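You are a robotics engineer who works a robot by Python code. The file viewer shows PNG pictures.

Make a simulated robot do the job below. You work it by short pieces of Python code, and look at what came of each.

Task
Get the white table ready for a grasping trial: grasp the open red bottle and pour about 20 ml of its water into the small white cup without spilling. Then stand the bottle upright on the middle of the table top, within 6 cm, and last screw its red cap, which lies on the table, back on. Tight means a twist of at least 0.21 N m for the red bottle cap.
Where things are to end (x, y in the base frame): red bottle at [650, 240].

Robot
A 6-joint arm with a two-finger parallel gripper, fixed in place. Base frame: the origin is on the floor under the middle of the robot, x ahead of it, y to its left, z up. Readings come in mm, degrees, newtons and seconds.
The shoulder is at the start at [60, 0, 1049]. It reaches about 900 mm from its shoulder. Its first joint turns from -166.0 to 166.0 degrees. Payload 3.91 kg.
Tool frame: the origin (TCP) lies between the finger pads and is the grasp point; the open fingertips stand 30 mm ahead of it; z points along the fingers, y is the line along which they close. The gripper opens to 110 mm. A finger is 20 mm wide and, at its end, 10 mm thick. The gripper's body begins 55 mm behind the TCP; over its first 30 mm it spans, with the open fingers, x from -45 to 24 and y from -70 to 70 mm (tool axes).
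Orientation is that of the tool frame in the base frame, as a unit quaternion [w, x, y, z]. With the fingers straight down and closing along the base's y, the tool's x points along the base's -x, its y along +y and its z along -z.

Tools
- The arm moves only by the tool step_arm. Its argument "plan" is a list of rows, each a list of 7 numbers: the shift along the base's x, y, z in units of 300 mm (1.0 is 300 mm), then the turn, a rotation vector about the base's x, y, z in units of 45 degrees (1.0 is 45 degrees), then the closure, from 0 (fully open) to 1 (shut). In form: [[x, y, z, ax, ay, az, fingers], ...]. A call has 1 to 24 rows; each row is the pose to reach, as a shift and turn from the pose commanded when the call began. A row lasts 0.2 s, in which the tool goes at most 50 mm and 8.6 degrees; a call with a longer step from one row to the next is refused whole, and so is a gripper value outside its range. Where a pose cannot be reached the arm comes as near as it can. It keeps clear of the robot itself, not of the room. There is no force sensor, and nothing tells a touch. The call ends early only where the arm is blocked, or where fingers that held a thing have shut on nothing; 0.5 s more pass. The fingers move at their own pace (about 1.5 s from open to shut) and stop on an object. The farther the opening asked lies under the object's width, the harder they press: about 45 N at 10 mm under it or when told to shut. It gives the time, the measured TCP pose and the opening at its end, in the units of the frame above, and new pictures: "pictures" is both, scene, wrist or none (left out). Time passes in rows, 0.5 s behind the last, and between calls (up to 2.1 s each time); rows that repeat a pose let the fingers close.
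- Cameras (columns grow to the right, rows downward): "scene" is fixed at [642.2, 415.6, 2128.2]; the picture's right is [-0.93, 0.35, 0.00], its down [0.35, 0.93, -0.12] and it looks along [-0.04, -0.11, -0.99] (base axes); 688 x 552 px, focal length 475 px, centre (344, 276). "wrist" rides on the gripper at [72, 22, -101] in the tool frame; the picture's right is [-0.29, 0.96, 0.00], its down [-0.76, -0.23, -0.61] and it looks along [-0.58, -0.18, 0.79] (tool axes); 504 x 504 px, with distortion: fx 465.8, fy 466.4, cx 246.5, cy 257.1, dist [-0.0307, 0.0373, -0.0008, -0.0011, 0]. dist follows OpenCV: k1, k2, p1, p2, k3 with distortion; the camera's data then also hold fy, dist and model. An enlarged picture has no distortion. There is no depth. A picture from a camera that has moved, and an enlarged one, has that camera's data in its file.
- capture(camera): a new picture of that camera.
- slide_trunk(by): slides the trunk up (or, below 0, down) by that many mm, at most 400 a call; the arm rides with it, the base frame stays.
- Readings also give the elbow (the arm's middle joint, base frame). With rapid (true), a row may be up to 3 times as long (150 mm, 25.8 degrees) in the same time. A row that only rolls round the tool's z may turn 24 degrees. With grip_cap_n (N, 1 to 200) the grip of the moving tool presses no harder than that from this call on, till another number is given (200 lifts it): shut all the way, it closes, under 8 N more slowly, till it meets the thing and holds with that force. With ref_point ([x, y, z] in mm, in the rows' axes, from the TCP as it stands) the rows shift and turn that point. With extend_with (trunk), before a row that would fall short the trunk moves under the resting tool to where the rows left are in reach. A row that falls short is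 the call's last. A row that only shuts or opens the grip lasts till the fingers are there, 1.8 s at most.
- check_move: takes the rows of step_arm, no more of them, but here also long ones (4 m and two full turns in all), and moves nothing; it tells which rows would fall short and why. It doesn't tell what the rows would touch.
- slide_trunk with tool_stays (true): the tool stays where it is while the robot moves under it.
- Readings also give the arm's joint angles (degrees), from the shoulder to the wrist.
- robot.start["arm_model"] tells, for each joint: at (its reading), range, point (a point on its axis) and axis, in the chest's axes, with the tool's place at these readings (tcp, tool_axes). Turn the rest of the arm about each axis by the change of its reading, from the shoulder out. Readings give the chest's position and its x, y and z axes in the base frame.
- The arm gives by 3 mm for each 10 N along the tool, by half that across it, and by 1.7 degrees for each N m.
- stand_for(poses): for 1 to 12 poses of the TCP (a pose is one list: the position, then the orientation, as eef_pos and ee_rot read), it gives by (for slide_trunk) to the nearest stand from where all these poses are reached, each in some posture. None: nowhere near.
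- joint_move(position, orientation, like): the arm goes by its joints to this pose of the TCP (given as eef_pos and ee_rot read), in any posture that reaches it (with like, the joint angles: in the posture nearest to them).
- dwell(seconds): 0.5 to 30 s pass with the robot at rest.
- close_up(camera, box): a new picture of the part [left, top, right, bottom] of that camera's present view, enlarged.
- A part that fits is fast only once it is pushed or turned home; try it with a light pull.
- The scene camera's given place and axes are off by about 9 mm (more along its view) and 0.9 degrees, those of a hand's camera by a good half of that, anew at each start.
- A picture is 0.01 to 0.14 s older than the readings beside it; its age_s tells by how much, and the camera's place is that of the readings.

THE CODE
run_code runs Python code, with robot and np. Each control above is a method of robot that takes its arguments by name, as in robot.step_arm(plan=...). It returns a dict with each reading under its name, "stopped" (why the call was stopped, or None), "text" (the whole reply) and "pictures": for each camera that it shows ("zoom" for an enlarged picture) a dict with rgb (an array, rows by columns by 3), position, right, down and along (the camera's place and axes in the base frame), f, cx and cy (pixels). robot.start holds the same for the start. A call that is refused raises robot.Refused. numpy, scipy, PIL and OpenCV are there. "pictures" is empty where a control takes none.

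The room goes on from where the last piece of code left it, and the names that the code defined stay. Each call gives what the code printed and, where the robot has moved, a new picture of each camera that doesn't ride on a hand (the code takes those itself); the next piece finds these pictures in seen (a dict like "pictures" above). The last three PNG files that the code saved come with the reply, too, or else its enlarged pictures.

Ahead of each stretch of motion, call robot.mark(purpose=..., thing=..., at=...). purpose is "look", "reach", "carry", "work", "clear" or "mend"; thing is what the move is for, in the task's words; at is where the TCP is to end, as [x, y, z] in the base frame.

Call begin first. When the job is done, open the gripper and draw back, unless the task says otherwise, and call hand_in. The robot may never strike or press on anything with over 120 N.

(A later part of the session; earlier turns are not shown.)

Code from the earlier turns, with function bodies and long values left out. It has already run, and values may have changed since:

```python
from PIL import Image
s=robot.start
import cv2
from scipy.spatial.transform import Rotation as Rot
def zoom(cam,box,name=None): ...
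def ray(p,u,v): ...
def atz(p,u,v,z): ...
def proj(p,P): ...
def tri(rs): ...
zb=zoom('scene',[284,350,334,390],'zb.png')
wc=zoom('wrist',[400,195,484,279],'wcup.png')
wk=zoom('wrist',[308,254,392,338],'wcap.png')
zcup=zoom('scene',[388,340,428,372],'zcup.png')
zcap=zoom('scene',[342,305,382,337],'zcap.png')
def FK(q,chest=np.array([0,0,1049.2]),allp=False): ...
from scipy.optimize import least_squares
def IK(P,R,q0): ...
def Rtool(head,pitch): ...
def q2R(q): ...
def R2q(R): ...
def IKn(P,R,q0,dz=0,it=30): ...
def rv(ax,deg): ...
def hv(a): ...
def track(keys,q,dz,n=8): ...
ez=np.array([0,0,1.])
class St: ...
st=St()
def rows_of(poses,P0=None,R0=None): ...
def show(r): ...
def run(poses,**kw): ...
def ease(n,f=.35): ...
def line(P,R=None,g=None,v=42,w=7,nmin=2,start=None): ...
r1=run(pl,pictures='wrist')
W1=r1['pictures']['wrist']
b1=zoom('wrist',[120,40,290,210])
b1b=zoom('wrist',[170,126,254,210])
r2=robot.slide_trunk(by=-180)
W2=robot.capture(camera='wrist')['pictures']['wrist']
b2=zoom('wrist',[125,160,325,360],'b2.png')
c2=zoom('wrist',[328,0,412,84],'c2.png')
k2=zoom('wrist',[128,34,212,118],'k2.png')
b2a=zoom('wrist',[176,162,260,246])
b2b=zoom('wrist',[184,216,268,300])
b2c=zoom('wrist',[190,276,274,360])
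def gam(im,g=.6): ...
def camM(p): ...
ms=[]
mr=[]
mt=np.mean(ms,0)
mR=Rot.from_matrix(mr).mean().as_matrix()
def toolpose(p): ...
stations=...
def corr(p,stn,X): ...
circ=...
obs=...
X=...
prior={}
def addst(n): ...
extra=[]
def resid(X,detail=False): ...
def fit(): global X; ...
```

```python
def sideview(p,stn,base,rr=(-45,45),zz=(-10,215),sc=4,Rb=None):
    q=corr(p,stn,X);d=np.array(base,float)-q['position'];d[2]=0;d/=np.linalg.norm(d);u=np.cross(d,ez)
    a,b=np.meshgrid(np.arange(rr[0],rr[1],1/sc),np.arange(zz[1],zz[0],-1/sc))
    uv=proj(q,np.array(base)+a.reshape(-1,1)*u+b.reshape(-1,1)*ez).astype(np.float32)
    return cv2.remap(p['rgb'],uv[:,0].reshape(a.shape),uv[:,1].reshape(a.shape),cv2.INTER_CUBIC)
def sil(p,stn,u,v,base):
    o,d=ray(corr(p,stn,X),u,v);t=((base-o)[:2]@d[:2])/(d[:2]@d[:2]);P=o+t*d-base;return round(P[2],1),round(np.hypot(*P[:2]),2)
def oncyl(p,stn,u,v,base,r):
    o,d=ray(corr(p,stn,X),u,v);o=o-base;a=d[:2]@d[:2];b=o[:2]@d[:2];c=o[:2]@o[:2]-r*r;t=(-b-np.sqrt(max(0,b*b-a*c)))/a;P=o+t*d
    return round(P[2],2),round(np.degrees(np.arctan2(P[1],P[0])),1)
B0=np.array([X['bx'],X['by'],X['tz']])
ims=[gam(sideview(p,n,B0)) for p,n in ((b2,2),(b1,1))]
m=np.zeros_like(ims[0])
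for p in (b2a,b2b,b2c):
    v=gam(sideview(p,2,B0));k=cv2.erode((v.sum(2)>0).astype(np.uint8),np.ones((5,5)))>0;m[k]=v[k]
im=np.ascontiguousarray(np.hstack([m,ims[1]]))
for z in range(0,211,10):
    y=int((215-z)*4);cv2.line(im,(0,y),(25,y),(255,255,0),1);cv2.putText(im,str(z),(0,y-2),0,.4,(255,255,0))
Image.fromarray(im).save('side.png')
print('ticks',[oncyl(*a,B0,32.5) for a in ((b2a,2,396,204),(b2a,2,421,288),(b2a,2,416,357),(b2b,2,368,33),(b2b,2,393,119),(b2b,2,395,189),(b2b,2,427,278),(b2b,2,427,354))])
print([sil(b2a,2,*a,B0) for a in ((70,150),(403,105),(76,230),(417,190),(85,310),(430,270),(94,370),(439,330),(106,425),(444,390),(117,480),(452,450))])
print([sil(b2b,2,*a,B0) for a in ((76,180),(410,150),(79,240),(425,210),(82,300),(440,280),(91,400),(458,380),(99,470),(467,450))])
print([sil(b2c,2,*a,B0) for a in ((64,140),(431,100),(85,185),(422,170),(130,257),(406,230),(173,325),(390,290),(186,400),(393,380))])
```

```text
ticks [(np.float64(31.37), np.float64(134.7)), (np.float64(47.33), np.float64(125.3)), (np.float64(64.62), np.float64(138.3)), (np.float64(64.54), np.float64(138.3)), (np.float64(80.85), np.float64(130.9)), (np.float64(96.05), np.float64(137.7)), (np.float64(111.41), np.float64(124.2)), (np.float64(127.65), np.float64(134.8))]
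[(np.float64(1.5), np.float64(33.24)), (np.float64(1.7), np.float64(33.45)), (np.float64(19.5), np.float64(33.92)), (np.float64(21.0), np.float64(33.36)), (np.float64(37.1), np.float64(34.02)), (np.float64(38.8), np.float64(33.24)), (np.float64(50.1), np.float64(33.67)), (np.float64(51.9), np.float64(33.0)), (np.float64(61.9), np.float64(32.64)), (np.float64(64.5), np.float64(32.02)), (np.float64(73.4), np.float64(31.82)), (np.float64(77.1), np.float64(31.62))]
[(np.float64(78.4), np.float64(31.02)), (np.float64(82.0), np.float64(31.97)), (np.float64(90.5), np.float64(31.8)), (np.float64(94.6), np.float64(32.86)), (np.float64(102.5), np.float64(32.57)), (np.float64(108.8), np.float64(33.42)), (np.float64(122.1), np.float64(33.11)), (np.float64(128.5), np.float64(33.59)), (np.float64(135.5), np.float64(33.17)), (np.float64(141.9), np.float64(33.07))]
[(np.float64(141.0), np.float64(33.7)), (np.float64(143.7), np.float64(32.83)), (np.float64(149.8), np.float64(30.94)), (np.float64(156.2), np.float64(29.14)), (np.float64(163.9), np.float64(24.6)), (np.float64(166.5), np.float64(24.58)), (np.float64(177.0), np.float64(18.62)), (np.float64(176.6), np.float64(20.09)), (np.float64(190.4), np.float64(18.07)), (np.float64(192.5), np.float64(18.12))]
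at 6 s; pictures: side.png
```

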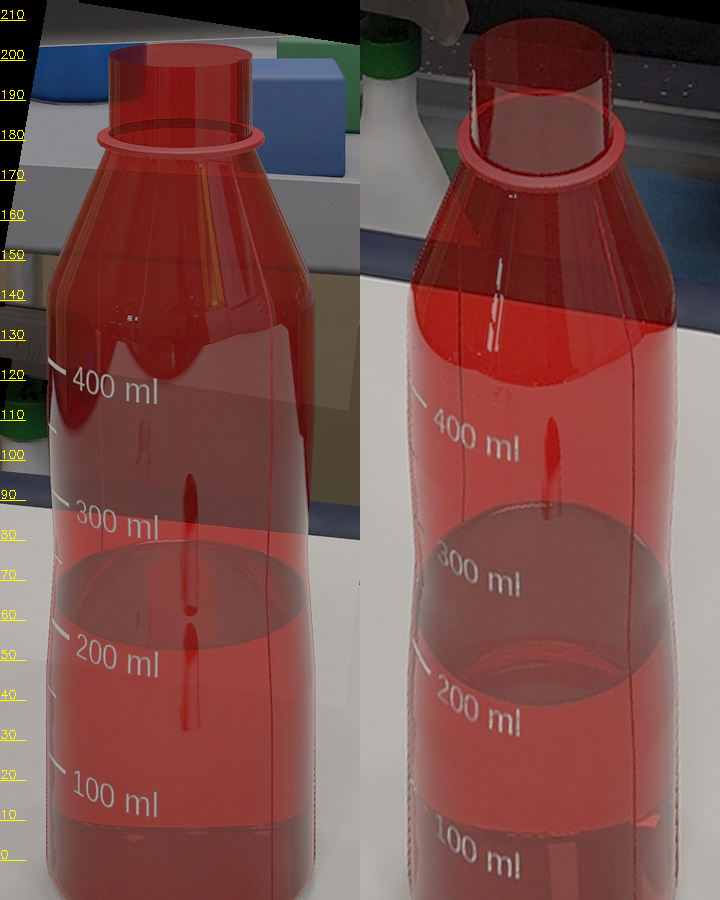

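```python
pz=np.array([0,3,45,55,65,77,90,100,110,143,150,180,201.5]);pr=np.array([32,33.4,33.4,33,32.1,31.4,32.1,33,33.4,33.3,31.2,18,18])
def vol(th,lev=None,wall=.8,z0=1.2):
    z=np.linspace(z0,201.5,801);r=np.interp(z,pz,pr)-wall;t=np.radians(th)
    if lev is None: lev=201.5*np.cos(t)-(18-wall)*np.sin(t)
    u=np.clip((lev-z*np.cos(t))/max(np.sin(t),1e-6)/r,-1,1)
    return np.trapezoid(r*r*(np.arcsin(u)+u*np.sqrt(1-u*u)+np.pi/2),z)/1000
print([(h,round(vol(0,h),1)) for h in (31.4,47.3,64,67.1,80.5,96,127.6)])
for t in range(70,88): print(t,round(vol(t),1),'base below lip',round(201.5*np.cos(np.radians(t))+15.4*np.sin(np.radians(t)),1))
hg=35;pg=22
Rg=Rtool(hg,pg);G=B0+[0,0,80]-5*hv(hg)
Ppre=G-115*hv(hg)+[0,0,55];Rpre=Rtool(hg,30)
pl=line(Ppre,Rpre)
print(Ppre,len(pl),robot.check_move(plan=rows_of(pl+[(G,Rg,0)]))['text'])
Q,e=track([(st.P,st.R),(Ppre,Rpre),(G,Rg)],r2['joint angles'],-180,4);print(Q,e)
for t in np.linspace(0,1,5):
    P=Ppre+(G-Ppre)*t;R=Rtool(hg,30+(pg-30)*t);print('cam',P+R@mt,'wrist',P-205*R[:,2])
```

```text
[(31.4, np.float64(100.6)), (47.3, np.float64(154.1)), (64, np.float64(207.4)), (67.1, np.float64(217.4)), (80.5, np.float64(257.0)), (96, np.float64(304.7)), (127.6, np.float64(409.0))]
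70 452.3 base below lip 83.4
71 443.9 base below lip 80.2
72 434.3 base below lip 76.9
73 423.5 base below lip 73.6
74 411.1 base below lip 70.3
75 397.1 base below lip 67.0
76 380.8 base below lip 63.7
77 362.5 base below lip 60.3
78 342.8 base below lip 57.0
79 322.3 base below lip 53.6
80 301.1 base below lip 50.2
81 279.5 base below lip 46.7
82 257.6 base below lip 43.3
83 235.6 base below lip 39.8
84 213.7 base below lip 36.4
85 192.0 base below lip 32.9
86 170.5 base below lip 29.4
87 149.5 base below lip 25.9
[672.36 389.46 913.03] 10 every row is in reach
[[-46.15  21.52   0.    75.09 -14.33  45.71  23.04]
 [-40.7   28.09   0.    73.58 -11.9   32.77  16.68]
 [-35.91  36.08   0.    69.5   -5.41  21.32   6.84]
 [-31.76  45.4    0.    62.35  12.81  12.62 -14.16]
 [-31.9   50.6    0.    56.66  14.17  11.14 -15.4 ]
 [-32.03  56.07   0.    50.09  15.03  10.24 -16.13]
 [-32.15  61.96   0.    42.35  14.89  10.08 -15.86]
 [-32.27  68.55   0.    32.87  13.37  10.92 -14.19]] 0.04551312952452835
cam [558.7  336.28 900.91] wrist [ 526.93  287.63 1015.53]
cam [582.66 353.06 882.85] wrist [547.64 302.13 995.52]
cam [606.74 369.92 864.82] wrist [568.53 316.75 975.39]
cam [630.94 386.87 846.8 ] wrist [589.61 331.51 955.16]
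cam [655.27 403.9  828.82] wrist [610.87 346.4  934.82]
at 6 s; pictures: scene
```

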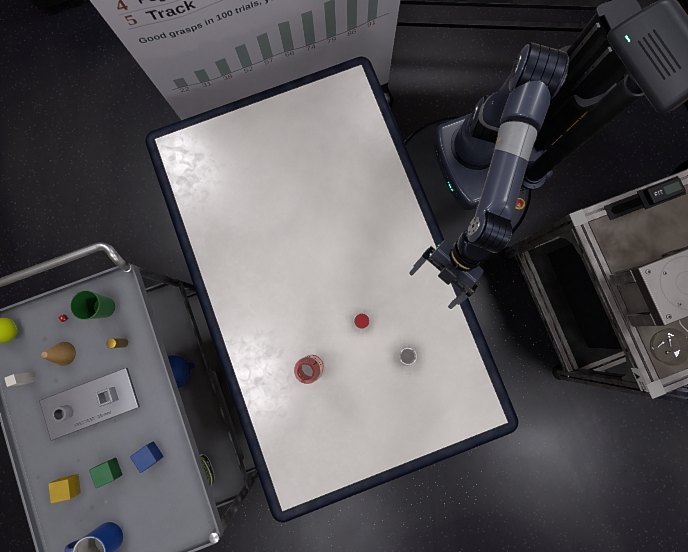

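```python
hg=34;pg=23
Rg=Rtool(hg,pg);G=B0+[0,0,81]-7*hv(hg)
Ppre=G-105*hv(hg)+[0,0,55];Rpre=Rtool(hg,35)
r3=run(line(Ppre,Rpre),pictures='wrist')
W3=r3['pictures']['wrist'];Image.fromarray(gam(W3['rgb'])).save('w3.png')
```

```text
t 8.9 pos [677.5, 395.4, 913.6] dP [-0.31 -0.25 -0.43] dR [-0.02  0.31  0.13] open 110.1 q [-31.9, 46.9, 0.0, 56.4, 5.0, 21.9, -5.7] chest [1.4, 1.0, 869.7] stopped None
at 9 s; pictures: scene, w3.png
```

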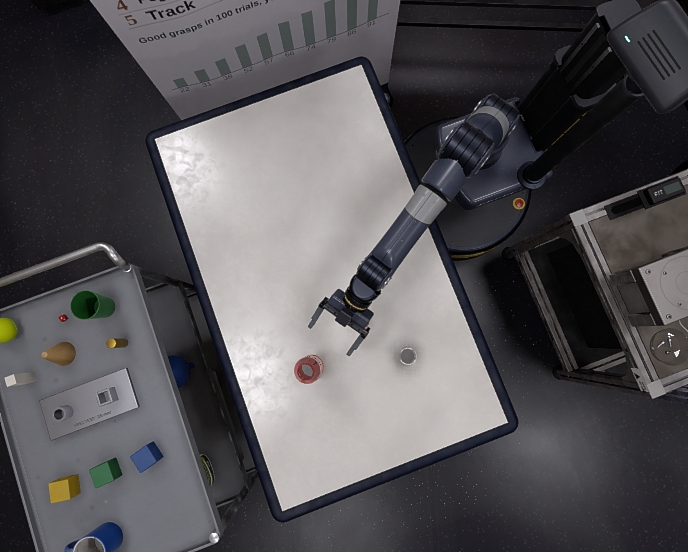

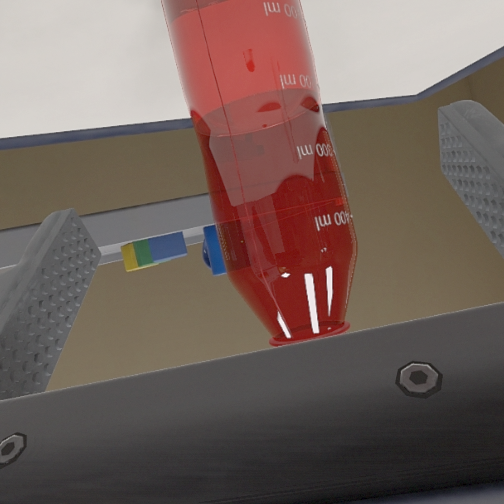

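```python
b3a=zoom('wrist',[180,40,340,200]);b3c=zoom('wrist',[262,285,358,381]);b3=zoom('wrist',[90,0,450,360])
f3l=zoom('wrist',[20,195,120,295]);f3r=zoom('wrist',[404,90,504,190])
zg3=zoom('scene',[290,275,390,365],'zg3.png')
Image.fromarray(np.hstack([gam(b3a['rgb']),gam(b3c['rgb'])])).save('b3.png')
Image.fromarray(np.hstack([gam(f3l['rgb']),gam(f3r['rgb'])])).save('f3.png')
stations[3]=((st.P+np.array(r3['eef_pos'])+toolpose(W3)[0])/3,toolpose(b3a)[1]);addst(3)
def ctool(p):
    q=dict(p);M=Rot.from_rotvec(np.radians([X['wa'],X['wb'],X['wc']])).as_matrix()@mR;q['position']=mt+[X['wx'],X['wy'],X['wz']];q['right'],q['down'],q['along']=M.T;return q
print(proj(ctool(f3l),[[10,-55,30],[-10,-55,30],[10,-65,30]]),proj(ctool(f3r),[[10,55,30],[-10,55,30],[10,65,30]]))
P,R=stations[3]
print(proj(corr(zg3,'s',X),[P+R@np.array(a) for a in ([-10,-55,30],[-10,55,30],[-45,0,-55],[10,-55,30],[10,55,30])]),zg3['rgb'].shape)
```

```text
[[283.03  89.75]
 [425.46 324.01]
 [148.52 126.62]] [[ 79.21 145.44]
 [104.37 448.5 ]
 [261.58  95.45]]
[[152.54 343.53]
 [367.45 495.55]
 [320.61 319.08]
 [171.76 321.44]
 [383.8  471.17]] (552, 688, 3)
at 9 s; pictures: zg3.png, b3.png, f3.png
```

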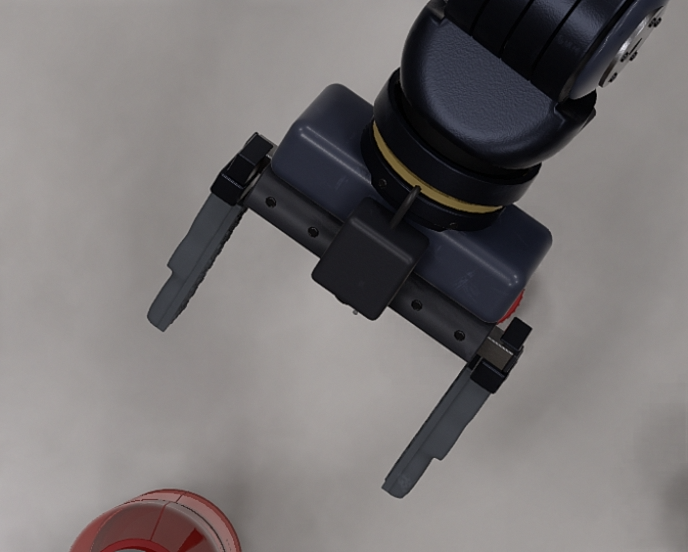

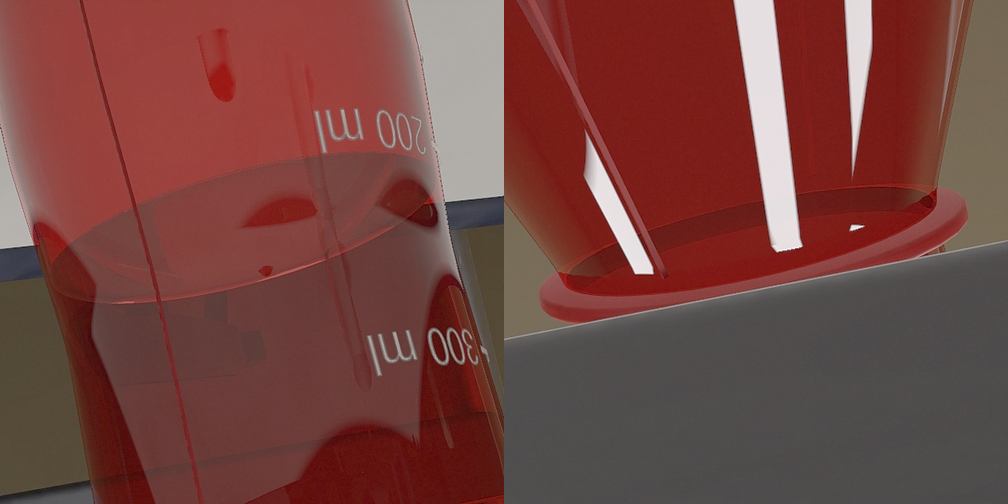

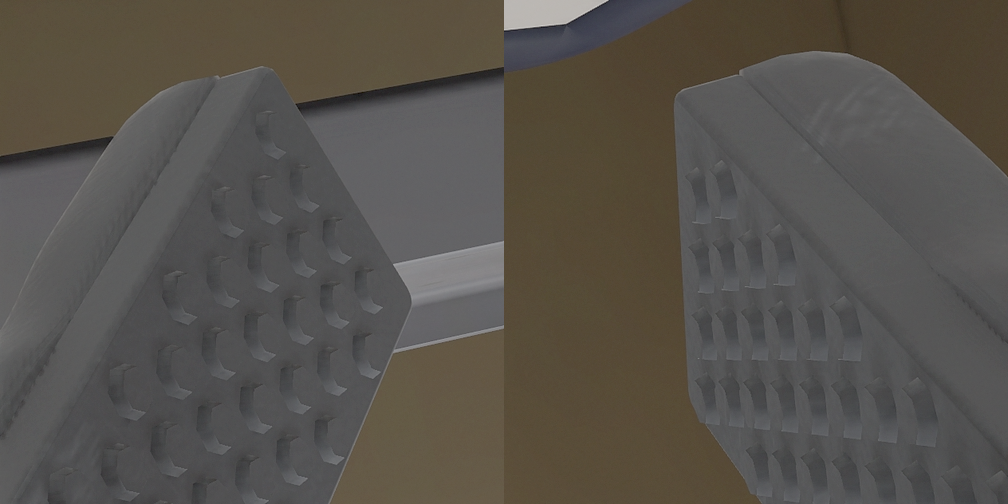

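```python
obs+=[(b3c,3,'col',[(37,301),(464,213)]),(b3a,3,'wat',[(48,272),(433,184),(250,172),(370,152),(150,208),(130,303),(250,281),(350,246)])]
for k,v in (('fw',.6),('fh',.8),('fz',.8)): prior[k]=v
def fing(X):
    M=Rot.from_rotvec(np.radians([X['wa'],X['wb'],X['wc']])).as_matrix()@mR;o=[]
    w,h,z=10+X['fw'],55.3+X['fh'],30+X['fz']
    for p,sg,uv in ((f3l,-1,[(272,66),(414,303)]),(f3r,1,[(171,92),(185,398)])):
        q=dict(p);q['position']=mt+[X['wx'],X['wy'],X['wz']];q['right'],q['down'],q['along']=M.T
        o+=list(((proj(q,[[w,sg*h,z],[-w,sg*h,z]])-uv)/3).ravel())
    P,R=stations[3]
    e=proj(corr(zg3,'s',X),[P+R@np.array(a) for a in ([-8,-59.5,30],[-8,59.5,30])])-[(156,329),(392,495)]
    o+=list(e@[.82,.57]/3)+list(e@[-.57,.82]/5)
    return o
extra[:]=[fing]
fit();print(np.round(fing(X),1));resid(X,True);
```

```text
kx 597.11±1.07, ky 390.14±0.64, kz 800.12±0.95, kr 20.62±0.10, tz 780.92±0.97, cx 514.54±0.98, cy 525.44±0.70, cz 815.52±0.92, cri 20.44±0.08, cro 23.59±0.09, crb 22.88±0.31, bx 774.21±1.02, by 458.89±0.76, colz 961.92±0.75, colr 21.00±0.10, mz 982.57±0.74, mr 17.75±0.17, br0 31.73±0.64, wz0 848.64±0.82, wr0 31.23±0.16, wx -4.65±0.56, sx -3.42±4.92, wy -2.14±0.38, sy -2.84±3.30, wz 2.43±1.10, sz 9.36±2.83, wa 0.26±0.09, sa -0.39±0.15, wb 0.56±0.10, sb -0.76±0.23, wc -0.08±0.08, sc 0.01±0.14, fw -0.22±0.13, fh 1.43±0.51, fz -0.44±0.81
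cost 73.2285412075648
[-0.1 -0.1  0.1 -0.8 -0.3  0.1  0.4  0.6  0.1 -1.5  0.3  0.7]
2 capT [-1.3  0.2  1.4  2.6  6.6  1.8  5.9  2.6]
2 capB [-2.   0.  -1.4 -0.6 -2.5]
0 capT [-1.   0.4 -0.4 -0.3  0.1  0.2]
0 capB [-0.6 -0.3 -0.2]
2 cupI [-0.8 -0.5  1.1  0.1  0.9 -0.3  2.6  3.3]
2 cupO [ 0.6  0.1  2.   1.6 -1.8]
0 cupI [-0.7 -1.2  0.4  0.1 -1.  -0.4]
0 cupO [-0.2 -0.3  0.5 -1.8]
0 cupB [-0.7  0.6  0.3 -0.3]
s cupI [-0.6 -1.3 -0.7 -0.5]
s cupO [-0.1 -0.8 -0.8 -0.4]
s capT [-5.3  1.   0.  -3.6]
s col [-0.6 -0.4  0.6  0.7]
s base [-3.9 -2.3 -0.8]
1 col [-0.8 -0.3 -2.7 -1.8]
2 col [0.3 0.4 1.1 0.6]
2 mouth [-2.  -0.5 -1.5 -1.6]
1 mouth [-0.2  0.3  1.1  1.7]
2 base [1.7 2.4 1.5 3.7]
2 wat [ 0.5 -0.5  1.2  1.5 -0.8  0. ]
3 col [-0.5 -0.3]
3 wat [-2.4 -1.7  4.  -1.1  7.5  0.5  3.1  2.5]
at 9 s; pictures: none, as the robot has not moved
```

```python
B0=np.array([X['bx'],X['by'],X['tz']]);TZ=X['tz']
pg=25;Rg=Rtool(hg,pg);G=B0+[0,0,80]-5*hv(hg)
robot.mark(purpose='reach',thing='red bottle',at=G.round(1).tolist())
pl=line(G,Rg,g=.15,v=28)
pl+=[(G,Rg,.25),(G,Rg,1.)]
r4=run(pl,pictures='wrist',grip_cap_n=32)
W4=r4['pictures']['wrist'];Image.fromarray(gam(W4['rgb'])).save('w4.png')
zg4=zoom('scene',[275,325,355,389],'zg4.png')
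```

```text
t 13.2 pos [769.2, 454.7, 859.3] dP [-0.87 -1.39 -1.62] dR [-0.14  0.34  0.04] open 65.5 q [-32.2, 68.9, 0.0, 29.5, 5.9, 16.9, -6.3] chest [1.8, 1.3, 869.7] stopped None
at 13 s; pictures: scene, w4.png, zg4.png
```

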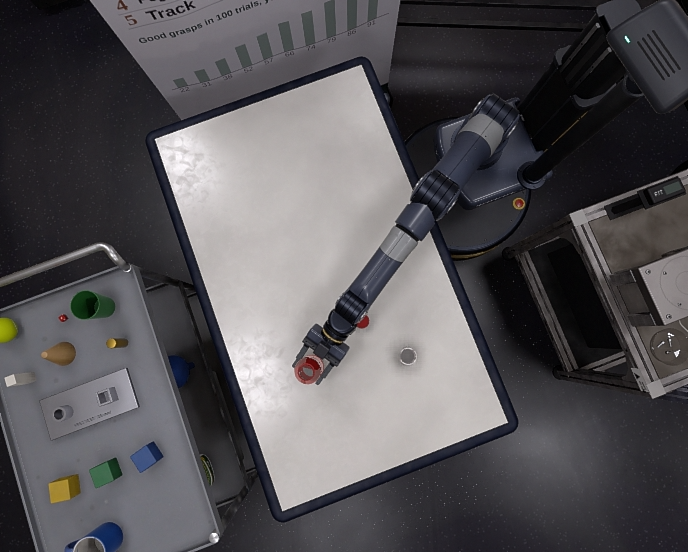

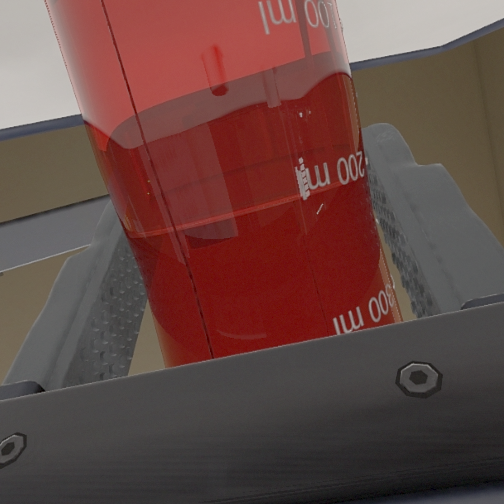

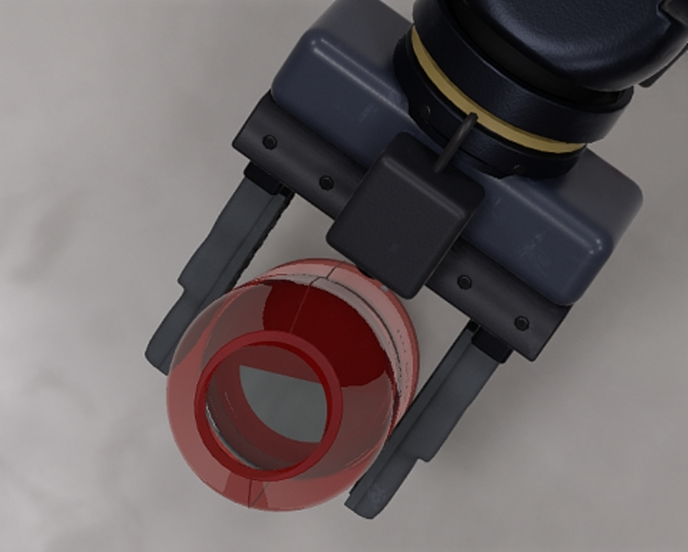

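```python
b4a=zoom('wrist',[110,70,390,350]);b4b=zoom('wrist',[255,120,375,240]);b4=zoom('wrist',[30,0,430,400])
Image.fromarray(np.hstack([gam(b4a['rgb']),gam(b4b['rgb'])])).save('b4.png')
Bc=atz(corr(zg4,'s',X),269,405,X['colz']);print(Bc,atz(corr(zb,'s',X),301,297,X['colz']))
for r in (r1,r2,r3,r4):
    p,R=FK(r['joint angles'],np.array([0,0,r['chest position'][2]]));print(p-r['eef_pos'],np.degrees(Rot.from_matrix(R@q2R(r['ee_rot']).T).as_rotvec()))
P4=(np.array(r4['eef_pos'])+toolpose(b4a)[0]+G)/3;R4=toolpose(b4a)[1];stations[4]=(P4,R4)
Bnow=np.array([Bc[0],Bc[1],TZ])
bT=R4.T@(Bnow-P4);bR=R4.T.copy()   # bottle base and axes in the tool frame
print(bT,bR[:,2])
CUP=np.array([X['cx'],X['cy'],X['cz']]);CAP=np.array([X['kx'],X['ky'],X['kz']])
H=201.6
th=np.linspace(0,2*np.pi,36,endpoint=False)
zs=np.r_[np.linspace(0,H,60),180,182];rs=np.r_[np.interp(zs[:-2],pz,pr),21,21]
botpts=np.concatenate([np.c_[r*np.cos(th),r*np.sin(th),z+0*th] for z,r in zip(zs,rs)])
def boxp(x,y,z,n=6): return np.array(np.meshgrid(np.linspace(*x,n),np.linspace(*y,n),np.linspace(*z,n))).reshape(3,-1).T
def handpts(op):
    h=op/2
    return {'fing':np.concatenate([boxp((-10,10),(sg*h,sg*(h+11)),(5,30)) for sg in (1,-1)]+[boxp((-11,11),(sg*h,sg*(h+16)),(-55,5)) for sg in (1,-1)]),
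     'body':boxp((-28,28),(-70,70),(-115,-55),9),'cam':boxp((45,95),(0,45),(-130,-85)),'wrist':boxp((-45,45),(-45,45),(-260,-115))}
def clear(P,R,op=66,bottle=True):
    o={};d=handpts(op)
    if bottle: d['bot']=botpts@bR.T+bT
    for k,v in d.items():
        W=v@R.T+P
        dc=lambda C,r:np.hypot(np.maximum(0,np.hypot(*(W-C)[:,:2].T)-r),np.maximum(0,W[:,2]-C[2])).min()
        o[k]=(int(W[:,2].min()-TZ),int(dc(CUP,23.6)),int(dc(CAP,21)))
    return o
def pourpose(t,lip,psi,hp):
    Rb=rv(hv(psi+90),t)@rv(ez,hp-hg);a=Rb@ez;dn=rv(hv(psi+90),t)@hv(psi)
    base=lip-H*a-17.5*dn;R=Rb@bR.T
    return base-R@bT,R
for psi,hp in ((80,50),(90,50),(90,60),(100,50),(85,45)):
    q=r4['joint angles']
    for t,up in ((60,100),(80,35),(84,20),(87,20)):
        P,R=pourpose(t,CUP+[0,0,up]-6*hv(psi),psi,hp);q,e=IKn(P,R,q,-180)
        print(psi,hp,t,P.round(),q.round(),round(e,1),clear(P,R))
```

```text
[773.66 460.29 961.92] [774.18 458.87 961.92]
[-0.23 -3.26  0.58] [ 0.08 -0.02  0.  ]
[-1.24 -3.07  0.83] [ 0.16 -0.08 -0.03]
[ 1.42 -3.69  2.89] [ 0.19 -0.11 -0.09]
[ 0.38 -1.94  4.01] [ 0.19 -0.09 -0.01]
[69.35  1.63 39.31] [-0.9   0.   -0.43]
80 50 60 [492. 404. 875.] [-51.  41.   0.  62. -25.  65.  -6.] 0.0 {'fing': (46, 82, 74), 'body': (108, 121, 159), 'cam': (137, 191, 201), 'wrist': (171, 170, 219), 'bot': (21, 62, 69)}
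80 50 80 [491. 397. 852.] [-54.  51.   0.  50. -32.  84. -12.] 0.0 {'fing': (22, 98, 56), 'body': (77, 95, 134), 'cam': (130, 174, 190), 'wrist': (136, 125, 192), 'bot': (19, 27, 64)}
80 50 84 [491. 398. 846.] [-54.  54.   0.  48. -34.  87. -13.] 0.0 {'fing': (15, 96, 52), 'body': (67, 88, 126), 'cam': (124, 167, 186), 'wrist': (124, 114, 185), 'bot': (18, 14, 61)}
80 50 87 [491. 399. 852.] [-54.  55.   0.  44. -35.  91. -15.] 0.0 {'fing': (22, 98, 57), 'body': (71, 90, 131), 'cam': (131, 168, 190), 'wrist': (126, 114, 188), 'bot': (28, 15, 64)}
90 50 60 [512. 402. 874.] [-51.  41.   0.  66. -34.  56.  -5.] 0.0 {'fing': (42, 78, 70), 'body': (94, 109, 152), 'cam': (121, 182, 186), 'wrist': (154, 160, 212), 'bot': (21, 62, 46)}
90 50 80 [512. 395. 852.] [-54.  49.   0.  58. -43.  72. -10.] 0.0 {'fing': (18, 95, 51), 'body': (63, 90, 131), 'cam': (114, 169, 176), 'wrist': (121, 117, 191), 'bot': (19, 27, 43)}
90 50 84 [512. 396. 846.] [-55.  51.   0.  56. -45.  75. -11.] 0.0 {'fing': (12, 94, 46), 'body': (53, 84, 125), 'cam': (108, 163, 172), 'wrist': (109, 107, 185), 'bot': (18, 14, 40)}
90 50 87 [512. 396. 852.] [-55.  52.   0.  54. -46.  78. -13.] 0.0 {'fing': (18, 95, 52), 'body': (57, 85, 129), 'cam': (115, 164, 177), 'wrist': (111, 108, 189), 'bot': (28, 15, 44)}
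90 60 60 [513. 402. 875.] [-48.  41.   0.  62. -22.  59. -19.] 0.0 {'fing': (46, 82, 64), 'body': (108, 121, 149), 'cam': (137, 191, 184), 'wrist': (171, 170, 209), 'bot': (21, 62, 46)}
90 60 80 [513. 395. 852.] [-52.  50.   0.  52. -33.  77. -21.] 0.0 {'fing': (22, 98, 44), 'body': (77, 95, 127), 'cam': (130, 174, 173), 'wrist': (136, 125, 187), 'bot': (19, 27, 43)}
90 60 84 [513. 396. 846.] [-52.  52.   0.  50. -35.  80. -22.] 0.0 {'fing': (15, 96, 39), 'body': (67, 88, 120), 'cam': (124, 167, 169), 'wrist': (124, 114, 180), 'bot': (18, 14, 40)}
90 60 87 [513. 396. 852.] [-53.  53.   0.  48. -37.  83. -23.] 0.0 {'fing': (22, 98, 45), 'body': (71, 90, 125), 'cam': (131, 168, 174), 'wrist': (126, 114, 184), 'bot': (28, 15, 44)}
100 50 60 [533. 404. 874.] [-50.  40.   0.  70. -45.  46.   0.] 0.0 {'fing': (40, 76, 56), 'body': (80, 96, 137), 'cam': (104, 171, 168), 'wrist': (136, 149, 197), 'bot': (21, 62, 23)}
100 50 80 [534. 397. 851.] [-54.  47.   0.  65. -55.  60.  -4.] 0.0 {'fing': (16, 92, 41), 'body': (49, 84, 120), 'cam': (96, 163, 158), 'wrist': (105, 109, 179), 'bot': (19, 27, 22)}
100 50 84 [534. 397. 845.] [-54.  49.   0.  64. -57.  63.  -5.] 0.0 {'fing': (10, 92, 40), 'body': (39, 80, 115), 'cam': (90, 159, 155), 'wrist': (93, 100, 175), 'bot': (18, 14, 19)}
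100 50 87 [534. 398. 852.] [-55.  49.   0.  63. -58.  65.  -7.] 0.0 {'fing': (16, 93, 40), 'body': (43, 81, 118), 'cam': (97, 160, 160), 'wrist': (95, 101, 178), 'bot': (28, 15, 25)}
85 45 60 [502. 403. 874.] [-52.  41.   0.  65. -36.  60.   1.] 0.0 {'fing': (42, 78, 75), 'body': (94, 109, 159), 'cam': (121, 182, 195), 'wrist': (154, 160, 219), 'bot': (21, 62, 57)}
85 45 80 [501. 396. 852.] [-55.  50.   0.  56. -42.  77.  -6.] 0.0 {'fing': (18, 95, 56), 'body': (63, 90, 136), 'cam': (114, 169, 185), 'wrist': (121, 117, 195), 'bot': (19, 27, 54)}
85 45 84 [501. 396. 846.] [-56.  52.   0.  54. -44.  80.  -7.] 0.0 {'fing': (12, 94, 51), 'body': (53, 84, 130), 'cam': (108, 163, 181), 'wrist': (109, 107, 189), 'bot': (18, 14, 51)}
85 45 87 [501. 397. 852.] [-56.  53.   0.  52. -45.  83. -10.] 0.0 {'fing': (18, 95, 57), 'body': (57, 85, 134), 'cam': (115, 164, 185), 'wrist': (111, 108, 192), 'bot': (28, 15, 55)}
at 13 s; pictures: b4.png
```

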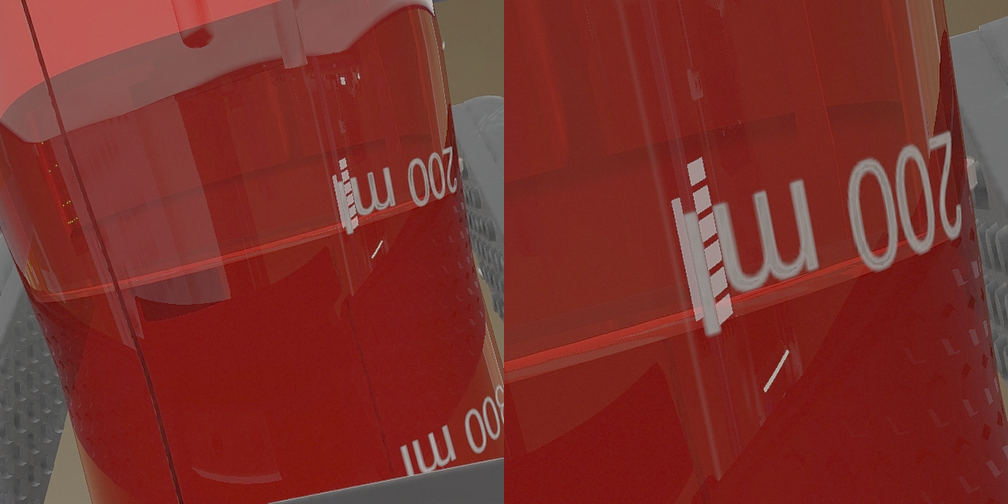

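```python
psi,hp=85,55
Pe,Re=pourpose(72,CUP+[0,0,68]-8*hv(psi),psi,hp)
def bez(Ps,t):
    Ps=[np.array(p,float) for p in Ps]
    while len(Ps)>1: Ps=[a+(b-a)*t for a,b in zip(Ps[:-1],Ps[1:])]
    return Ps[0]
def ss(t,a,b): x=np.clip((t-a)/(b-a),0,1);return x*x*(3-2*x)
pl=[];q=r4['joint angles'];Rerr=Rot.from_matrix(st.R@bR).as_rotvec()
tt=ease(24,.4)
for i,t in enumerate(tt):
    u=(i+1)/24
    P=bez([st.P,st.P+[0,0,110],Pe+[0,0,95],Pe],t)
    R=rv(hv(psi+90),72*ss(u,.17,1))@rv(ez,(hp-hg)*ss(u,.25,.9))@Rot.from_rotvec(Rerr*(1-ss(u,.1,.6))).as_matrix()@bR.T
    pl.append((P,R,1.));q,e=IKn(P,R,q,-180);c=clear(P,R)
    print(i,P.round(),q.round(),round(e,1),{k:min(v) for k,v in c.items()})
print(robot.check_move(plan=rows_of(pl))['text'])
```

```text
0 [770. 456. 863.] [-32.  69.   0.  29.   5.  17.  -5.] 0.0 {'fing': 59, 'body': 79, 'cam': 29, 'wrist': 78, 'bot': 1}
1 [770. 456. 867.] [-32.  69.   0.  28.   5.  18.  -5.] 0.0 {'fing': 64, 'body': 84, 'cam': 33, 'wrist': 82, 'bot': 6}
2 [769. 456. 874.] [-32.  68.   0.  29.   4.  18.  -5.] 0.0 {'fing': 71, 'body': 91, 'cam': 39, 'wrist': 89, 'bot': 13}
3 [766. 455. 884.] [-33.  67.   0.  29.   4.  19.  -4.] 0.0 {'fing': 80, 'body': 100, 'cam': 46, 'wrist': 96, 'bot': 22}
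4 [760. 454. 894.] [-33.  66.   0.  31.   3.  19.  -3.] 0.0 {'fing': 90, 'body': 110, 'cam': 53, 'wrist': 105, 'bot': 33}
5 [752. 452. 905.] [-33.  63.   0.  33.   0.  20.  -2.] 0.0 {'fing': 100, 'body': 121, 'cam': 60, 'wrist': 115, 'bot': 43}
6 [739. 449. 915.] [-34.  61.   0.  35.  -3.  22.  -0.] 0.0 {'fing': 108, 'body': 131, 'cam': 69, 'wrist': 126, 'bot': 52}
7 [723. 445. 924.] [-35.  57.   0.  39.  -6.  24.  -0.] 0.0 {'fing': 115, 'body': 134, 'cam': 80, 'wrist': 138, 'bot': 59}
8 [704. 441. 932.] [-35.  54.   0.  42.  -8.  26.  -0.] 0.0 {'fing': 120, 'body': 136, 'cam': 91, 'wrist': 149, 'bot': 65}
9 [682. 436. 937.] [-36.  51.   0.  46. -10.  29.  -1.] 0.0 {'fing': 122, 'body': 139, 'cam': 102, 'wrist': 159, 'bot': 69}
10 [659. 431. 940.] [-38.  48.   0.  49. -12.  32.  -3.] 0.0 {'fing': 122, 'body': 140, 'cam': 117, 'wrist': 171, 'bot': 64}
11 [636. 425. 941.] [-39.  45.   0.  52. -14.  36.  -4.] 0.0 {'fing': 114, 'body': 140, 'cam': 135, 'wrist': 184, 'bot': 58}
12 [612. 420. 940.] [-40.  43.   0.  55. -16.  40.  -6.] 0.0 {'fing': 105, 'body': 143, 'cam': 145, 'wrist': 197, 'bot': 52}
13 [589. 415. 937.] [-42.  41.   0.  57. -18.  44.  -7.] 0.0 {'fing': 98, 'body': 147, 'cam': 151, 'wrist': 201, 'bot': 50}
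14 [568. 410. 932.] [-44.  40.   0.  58. -20.  49.  -9.] 0.0 {'fing': 95, 'body': 149, 'cam': 156, 'wrist': 203, 'bot': 47}
15 [548. 405. 925.] [-45.  39.   0.  59. -21.  53. -10.] 0.0 {'fing': 93, 'body': 146, 'cam': 159, 'wrist': 202, 'bot': 49}
16 [532. 402. 916.] [-47.  39.   0.  60. -23.  57. -11.] 0.0 {'fing': 87, 'body': 142, 'cam': 160, 'wrist': 200, 'bot': 55}
17 [520. 399. 906.] [-48.  39.   0.  60. -24.  61. -12.] 0.0 {'fing': 77, 'body': 136, 'cam': 160, 'wrist': 195, 'bot': 50}
18 [511. 397. 897.] [-49.  41.   0.  59. -25.  65. -13.] 0.0 {'fing': 68, 'body': 128, 'cam': 158, 'wrist': 186, 'bot': 44}
19 [506. 396. 887.] [-50.  42.   0.  59. -26.  68. -14.] 0.0 {'fing': 59, 'body': 121, 'cam': 156, 'wrist': 175, 'bot': 38}
20 [503. 395. 879.] [-50.  43.   0.  58. -27.  70. -15.] 0.0 {'fing': 51, 'body': 114, 'cam': 152, 'wrist': 166, 'bot': 33}
21 [502. 395. 873.] [-51.  45.   0.  57. -28.  72. -15.] 0.0 {'fing': 44, 'body': 106, 'cam': 147, 'wrist': 158, 'bot': 29}
22 [502. 395. 869.] [-51.  45.   0.  56. -29.  73. -15.] 0.0 {'fing': 40, 'body': 101, 'cam': 144, 'wrist': 152, 'bot': 27}
23 [502. 395. 868.] [-51.  46.   0.  56. -29.  73. -15.] 0.0 {'fing': 38, 'body': 99, 'cam': 143, 'wrist': 150, 'bot': 26}
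every row is in reach
at 13 s; pictures: scene
```

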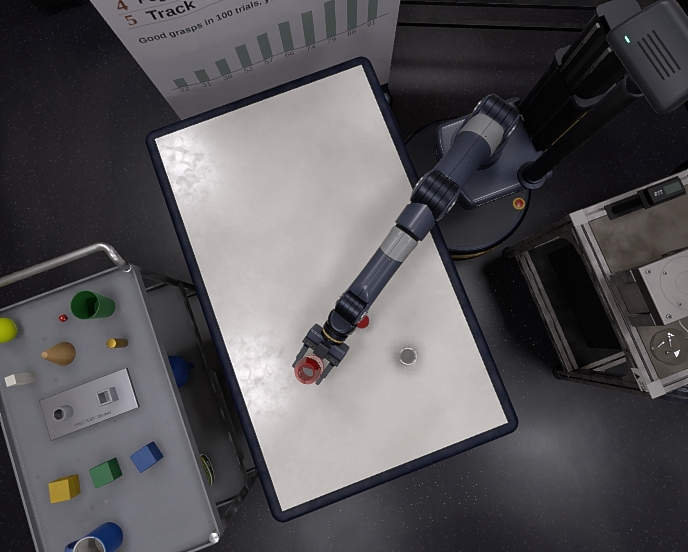

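```python
cupbox=[388,336,428,368]
zc0=zoom('scene',[390,339,426,368])
robot.mark(purpose='carry',thing='red bottle',at=Pe.round(1).tolist())
r5=run(pl,pictures='wrist')
W5=r5['pictures']['wrist'];Image.fromarray(gam(W5['rgb'])).save('w5.png')
def drawc(im,q,C,R,r,col=(0,255,0)):
    E=proj(q,C+r*np.outer(np.cos(th),R[:,0])+r*np.outer(np.sin(th),R[:,1]))
    for e in E: cv2.circle(im,tuple(int(round(a)) for a in e),1,col,-1)
def overlay(p,P,R):
    im=gam(p['rgb'],.8).copy();q=corr(p,'s',X);Rb=R@bR;b=P+R@bT
    for z,r in ((0,32),(181,21),(H,17.8)): drawc(im,q,b+z*Rb[:,2],Rb,r)
    drawc(im,q,CUP,np.eye(3),20.44,(0,0,255));return im
zg5=zoom('scene',[345,280,457,370]);Image.fromarray(overlay(zg5,np.array(r5['eef_pos']),q2R(r5['ee_rot']))).save('zg5.png')
zc5=zoom('scene',[390,339,426,368]);Image.fromarray(overlay(zc5,np.array(r5['eef_pos']),q2R(r5['ee_rot']))).save('zc5.png')
def tilt(r): return [round(float(np.degrees(np.arccos((R@bR)[2,2]))),2) for R in (q2R(r['ee_rot']),Rot.from_rotvec(np.radians([-.19,.09,0])).as_matrix()@FK(r['joint angles'])[1])]
print(tilt(r5))
```

```text
t 19.0 pos [502.8, 393.7, 867.6] dP [ 1.   -1.08 -0.26] dR [-0.05  0.05 -0.03] open 65.5 q [-50.9, 45.2, 0.0, 56.6, -29.2, 73.0, -15.3] chest [1.2, 1.4, 869.7] stopped None
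[72.05, 72.03]
at 19 s; pictures: scene, w5.png, zg5.png, zc5.png
```

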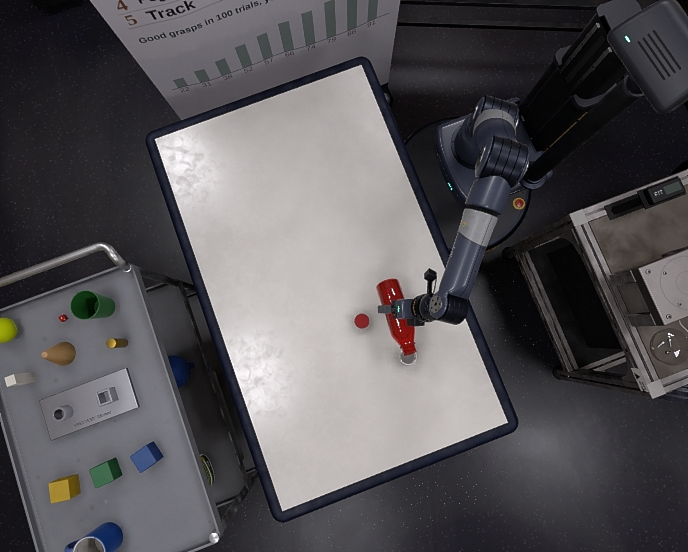

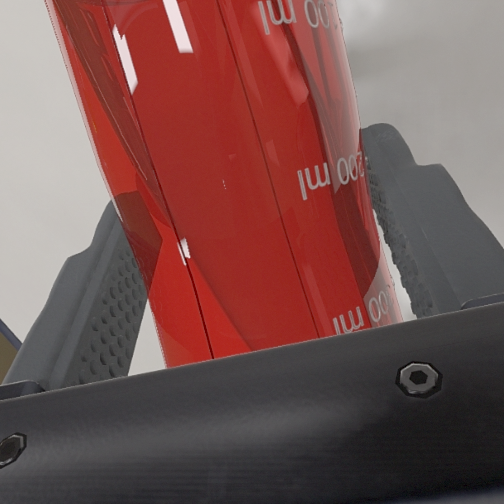

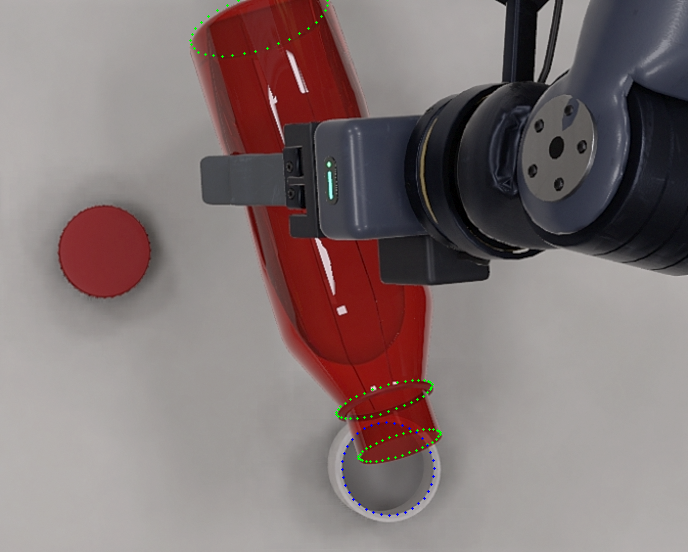

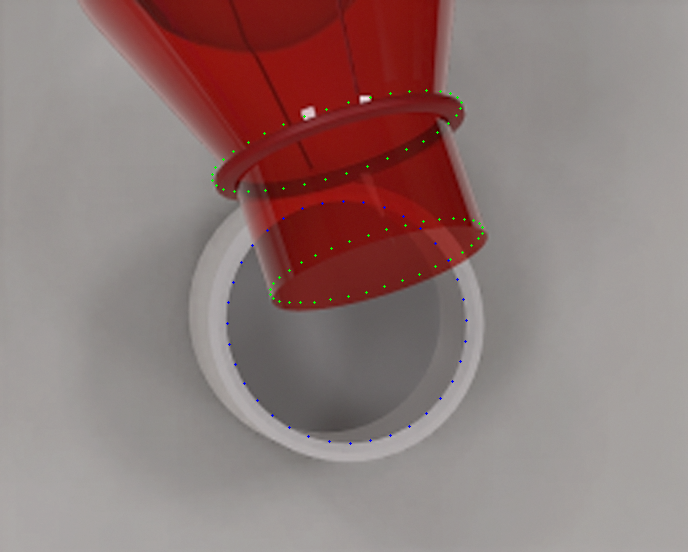

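```python
def lipat(t):
    up=np.interp(t,[72,76,80,82,83,84,90],[68,51,33,24,20,18,18]);off=np.interp(t,[72,82],[-8,-3])
    return CUP+[0,0,up]+off*hv(psi)
tcur=72
def tiltto(t1,n,hold=0,lin=False,**kw):
    global tcur
    e=np.linspace(0,1,n+1)[1:] if lin else ease(n,.5)
    pl=[(*pourpose(t,lipat(t),psi,hp),1.) for t in tcur+(t1-tcur)*e];pl+=[pl[-1]]*hold
    r=run(pl,**kw);tcur=t1;print('tilt',t1,tilt(r));return r
robot.mark(purpose='work',thing='red bottle, pour into the white cup',at=pourpose(85,lipat(85),psi,hp)[0].round(1).tolist())
r6=tiltto(82,14,pictures='wrist')
Image.fromarray(gam(r6['pictures']['wrist']['rgb'])).save('w6.png')
zg6=zoom('scene',[365,310,440,372]);Image.fromarray(gam(zg6['rgb'],.8)).save('zg6.png')
zc6=zoom('scene',[390,339,426,368]);Image.fromarray(overlay(zc6,st.P,st.R)).save('zc6.png')
```

```text
t 22.1 pos [503.2, 398.0, 844.6] dP [ 1.04 -0.92 -0.9 ] dR [-0.04 -0.15  0.12] open 65.5 q [-52.9, 51.7, 0.0, 50.7, -34.0, 81.2, -16.6] chest [1.3, 1.5, 869.7] stopped None
tilt 82 [82.03, 82.02]
at 23 s; pictures: scene, w6.png, zg6.png, zc6.png
```

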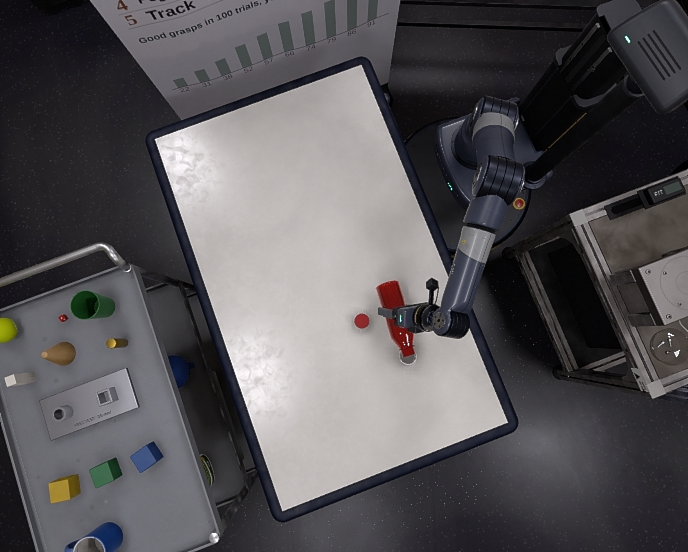

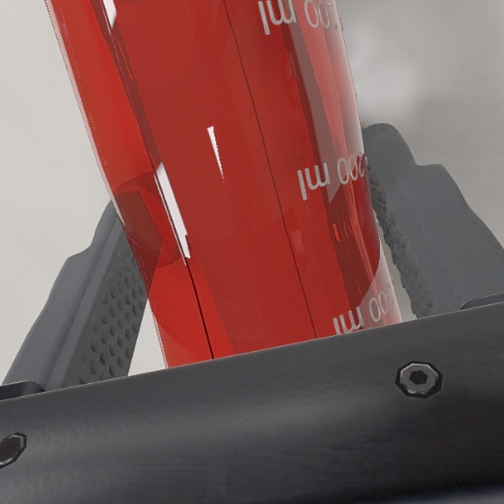

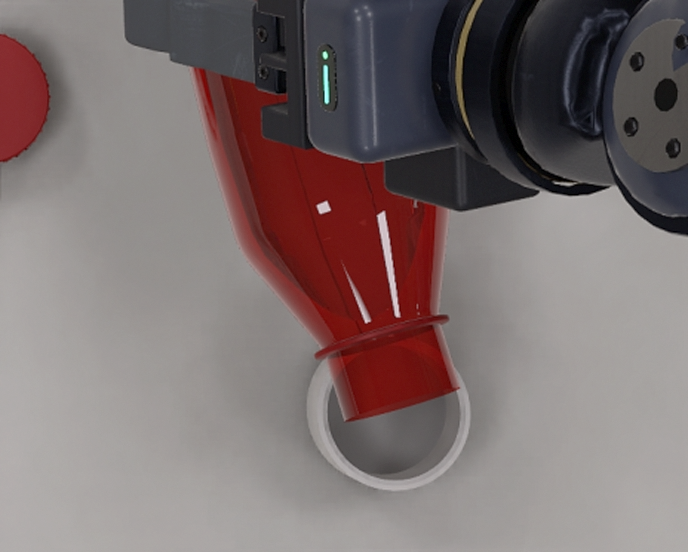

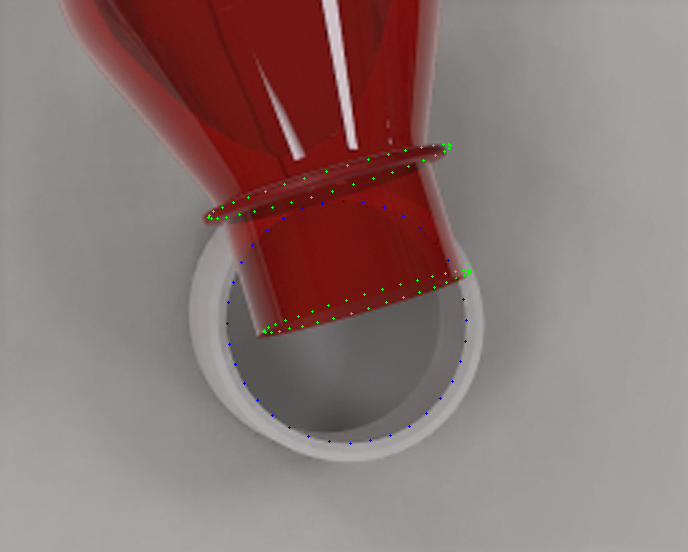

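```python
from scipy.optimize import brentq
def front(t,V):
    L=brentq(lambda l:vol(t,l)-V,-40,220);z=np.linspace(100,H,1000);b=z*np.cos(np.radians(t))-(np.interp(z,pz,pr)-.8)*np.sin(np.radians(t));return z[b<L].max().round(1)
print([(t,front(t,215)) for t in (72,82,83,84)])
cups=[]
def cupshot():
    p=zoom('scene',[390,339,426,368]);cups.append((st.last['clock'],tcur,p));return p
r7=tiltto(84.3,9,pictures='wrist')
p=cupshot();Image.fromarray(gam(p['rgb'],.7)).save('zc7.png')
Image.fromarray(gam(r7['pictures']['wrist']['rgb'])).save('w7.png')
```

```text
[(72, np.float64(154.0)), (82, np.float64(178.2)), (83, np.float64(185.7)), (84, np.float64(201.6))]
t 24.6 pos [502.8, 398.1, 842.8] dP [ 0.61 -1.16 -1.68] dR [ 0.28  0.03 -0.02] open 65.5 q [-53.1, 52.7, 0.0, 49.4, -34.7, 83.2, -17.5] chest [1.2, 1.5, 869.7] stopped None
tilt 84.3 [84.02, 84.06]
at 25 s; pictures: scene, zc7.png, w7.png
```

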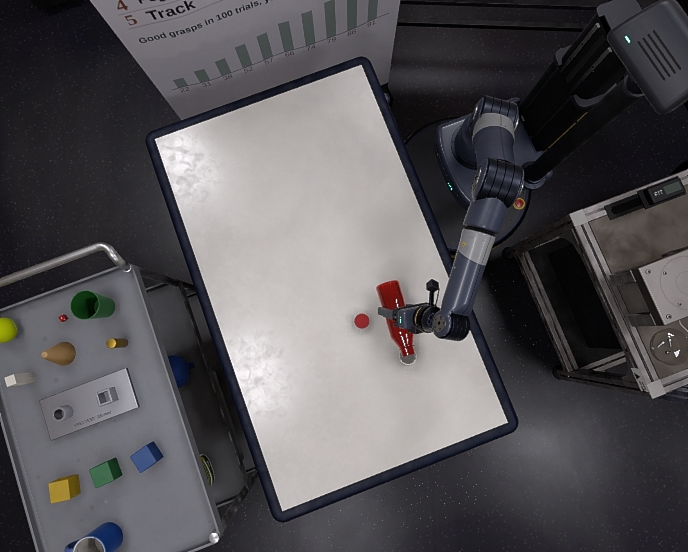

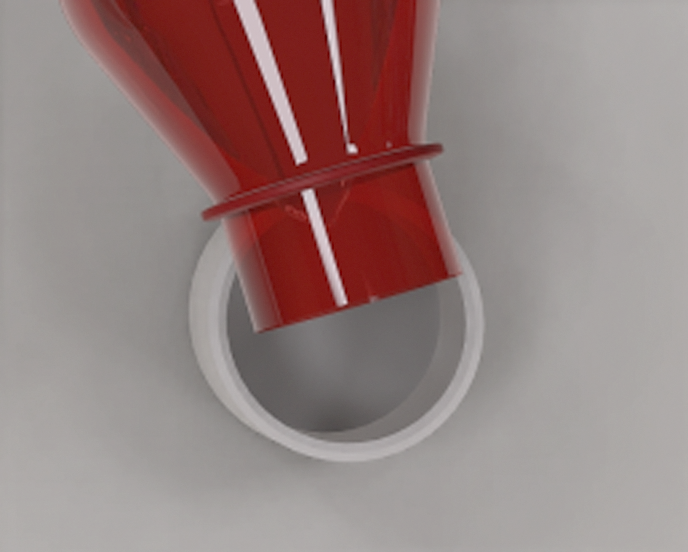

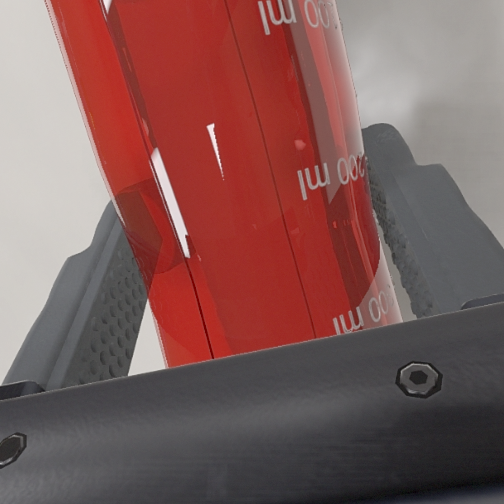

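```python
def enh(p,lo=50,hi=170): return np.clip((p['rgb'].astype(float)-lo)*255/(hi-lo),0,255).astype(np.uint8)
def redenh(p,lo=60,hi=130): return np.repeat(np.clip((p['rgb'][...,:1].astype(float)-lo)*255/(hi-lo),0,255).astype(np.uint8),3,2)
wz7=zoom('wrist',[60,0,400,340])
r8=tiltto(85.2,5,pictures='wrist')
p=cupshot();wz8=zoom('wrist',[60,0,400,340])
Image.fromarray(np.hstack([enh(cups[-2][2]),enh(p)])).save('zc8.png')
Image.fromarray(np.hstack([redenh(cups[-2][2]),redenh(p)])).save('zr8.png')
Image.fromarray(np.hstack([redenh(wz7,50,150),redenh(wz8,50,150)])).save('w8.png')
```

```text
t 28.1 pos [502.0, 398.9, 846.0] dP [-0.21 -0.54 -0.42] dR [-0.05  0.34 -0.07] open 65.5 q [-53.3, 53.3, 0.0, 48.2, -35.1, 84.8, -18.2] chest [1.2, 1.5, 869.7] stopped None
tilt 85.2 [85.28, 85.29]
at 28 s; pictures: scene, zc8.png, zr8.png, w8.png
```

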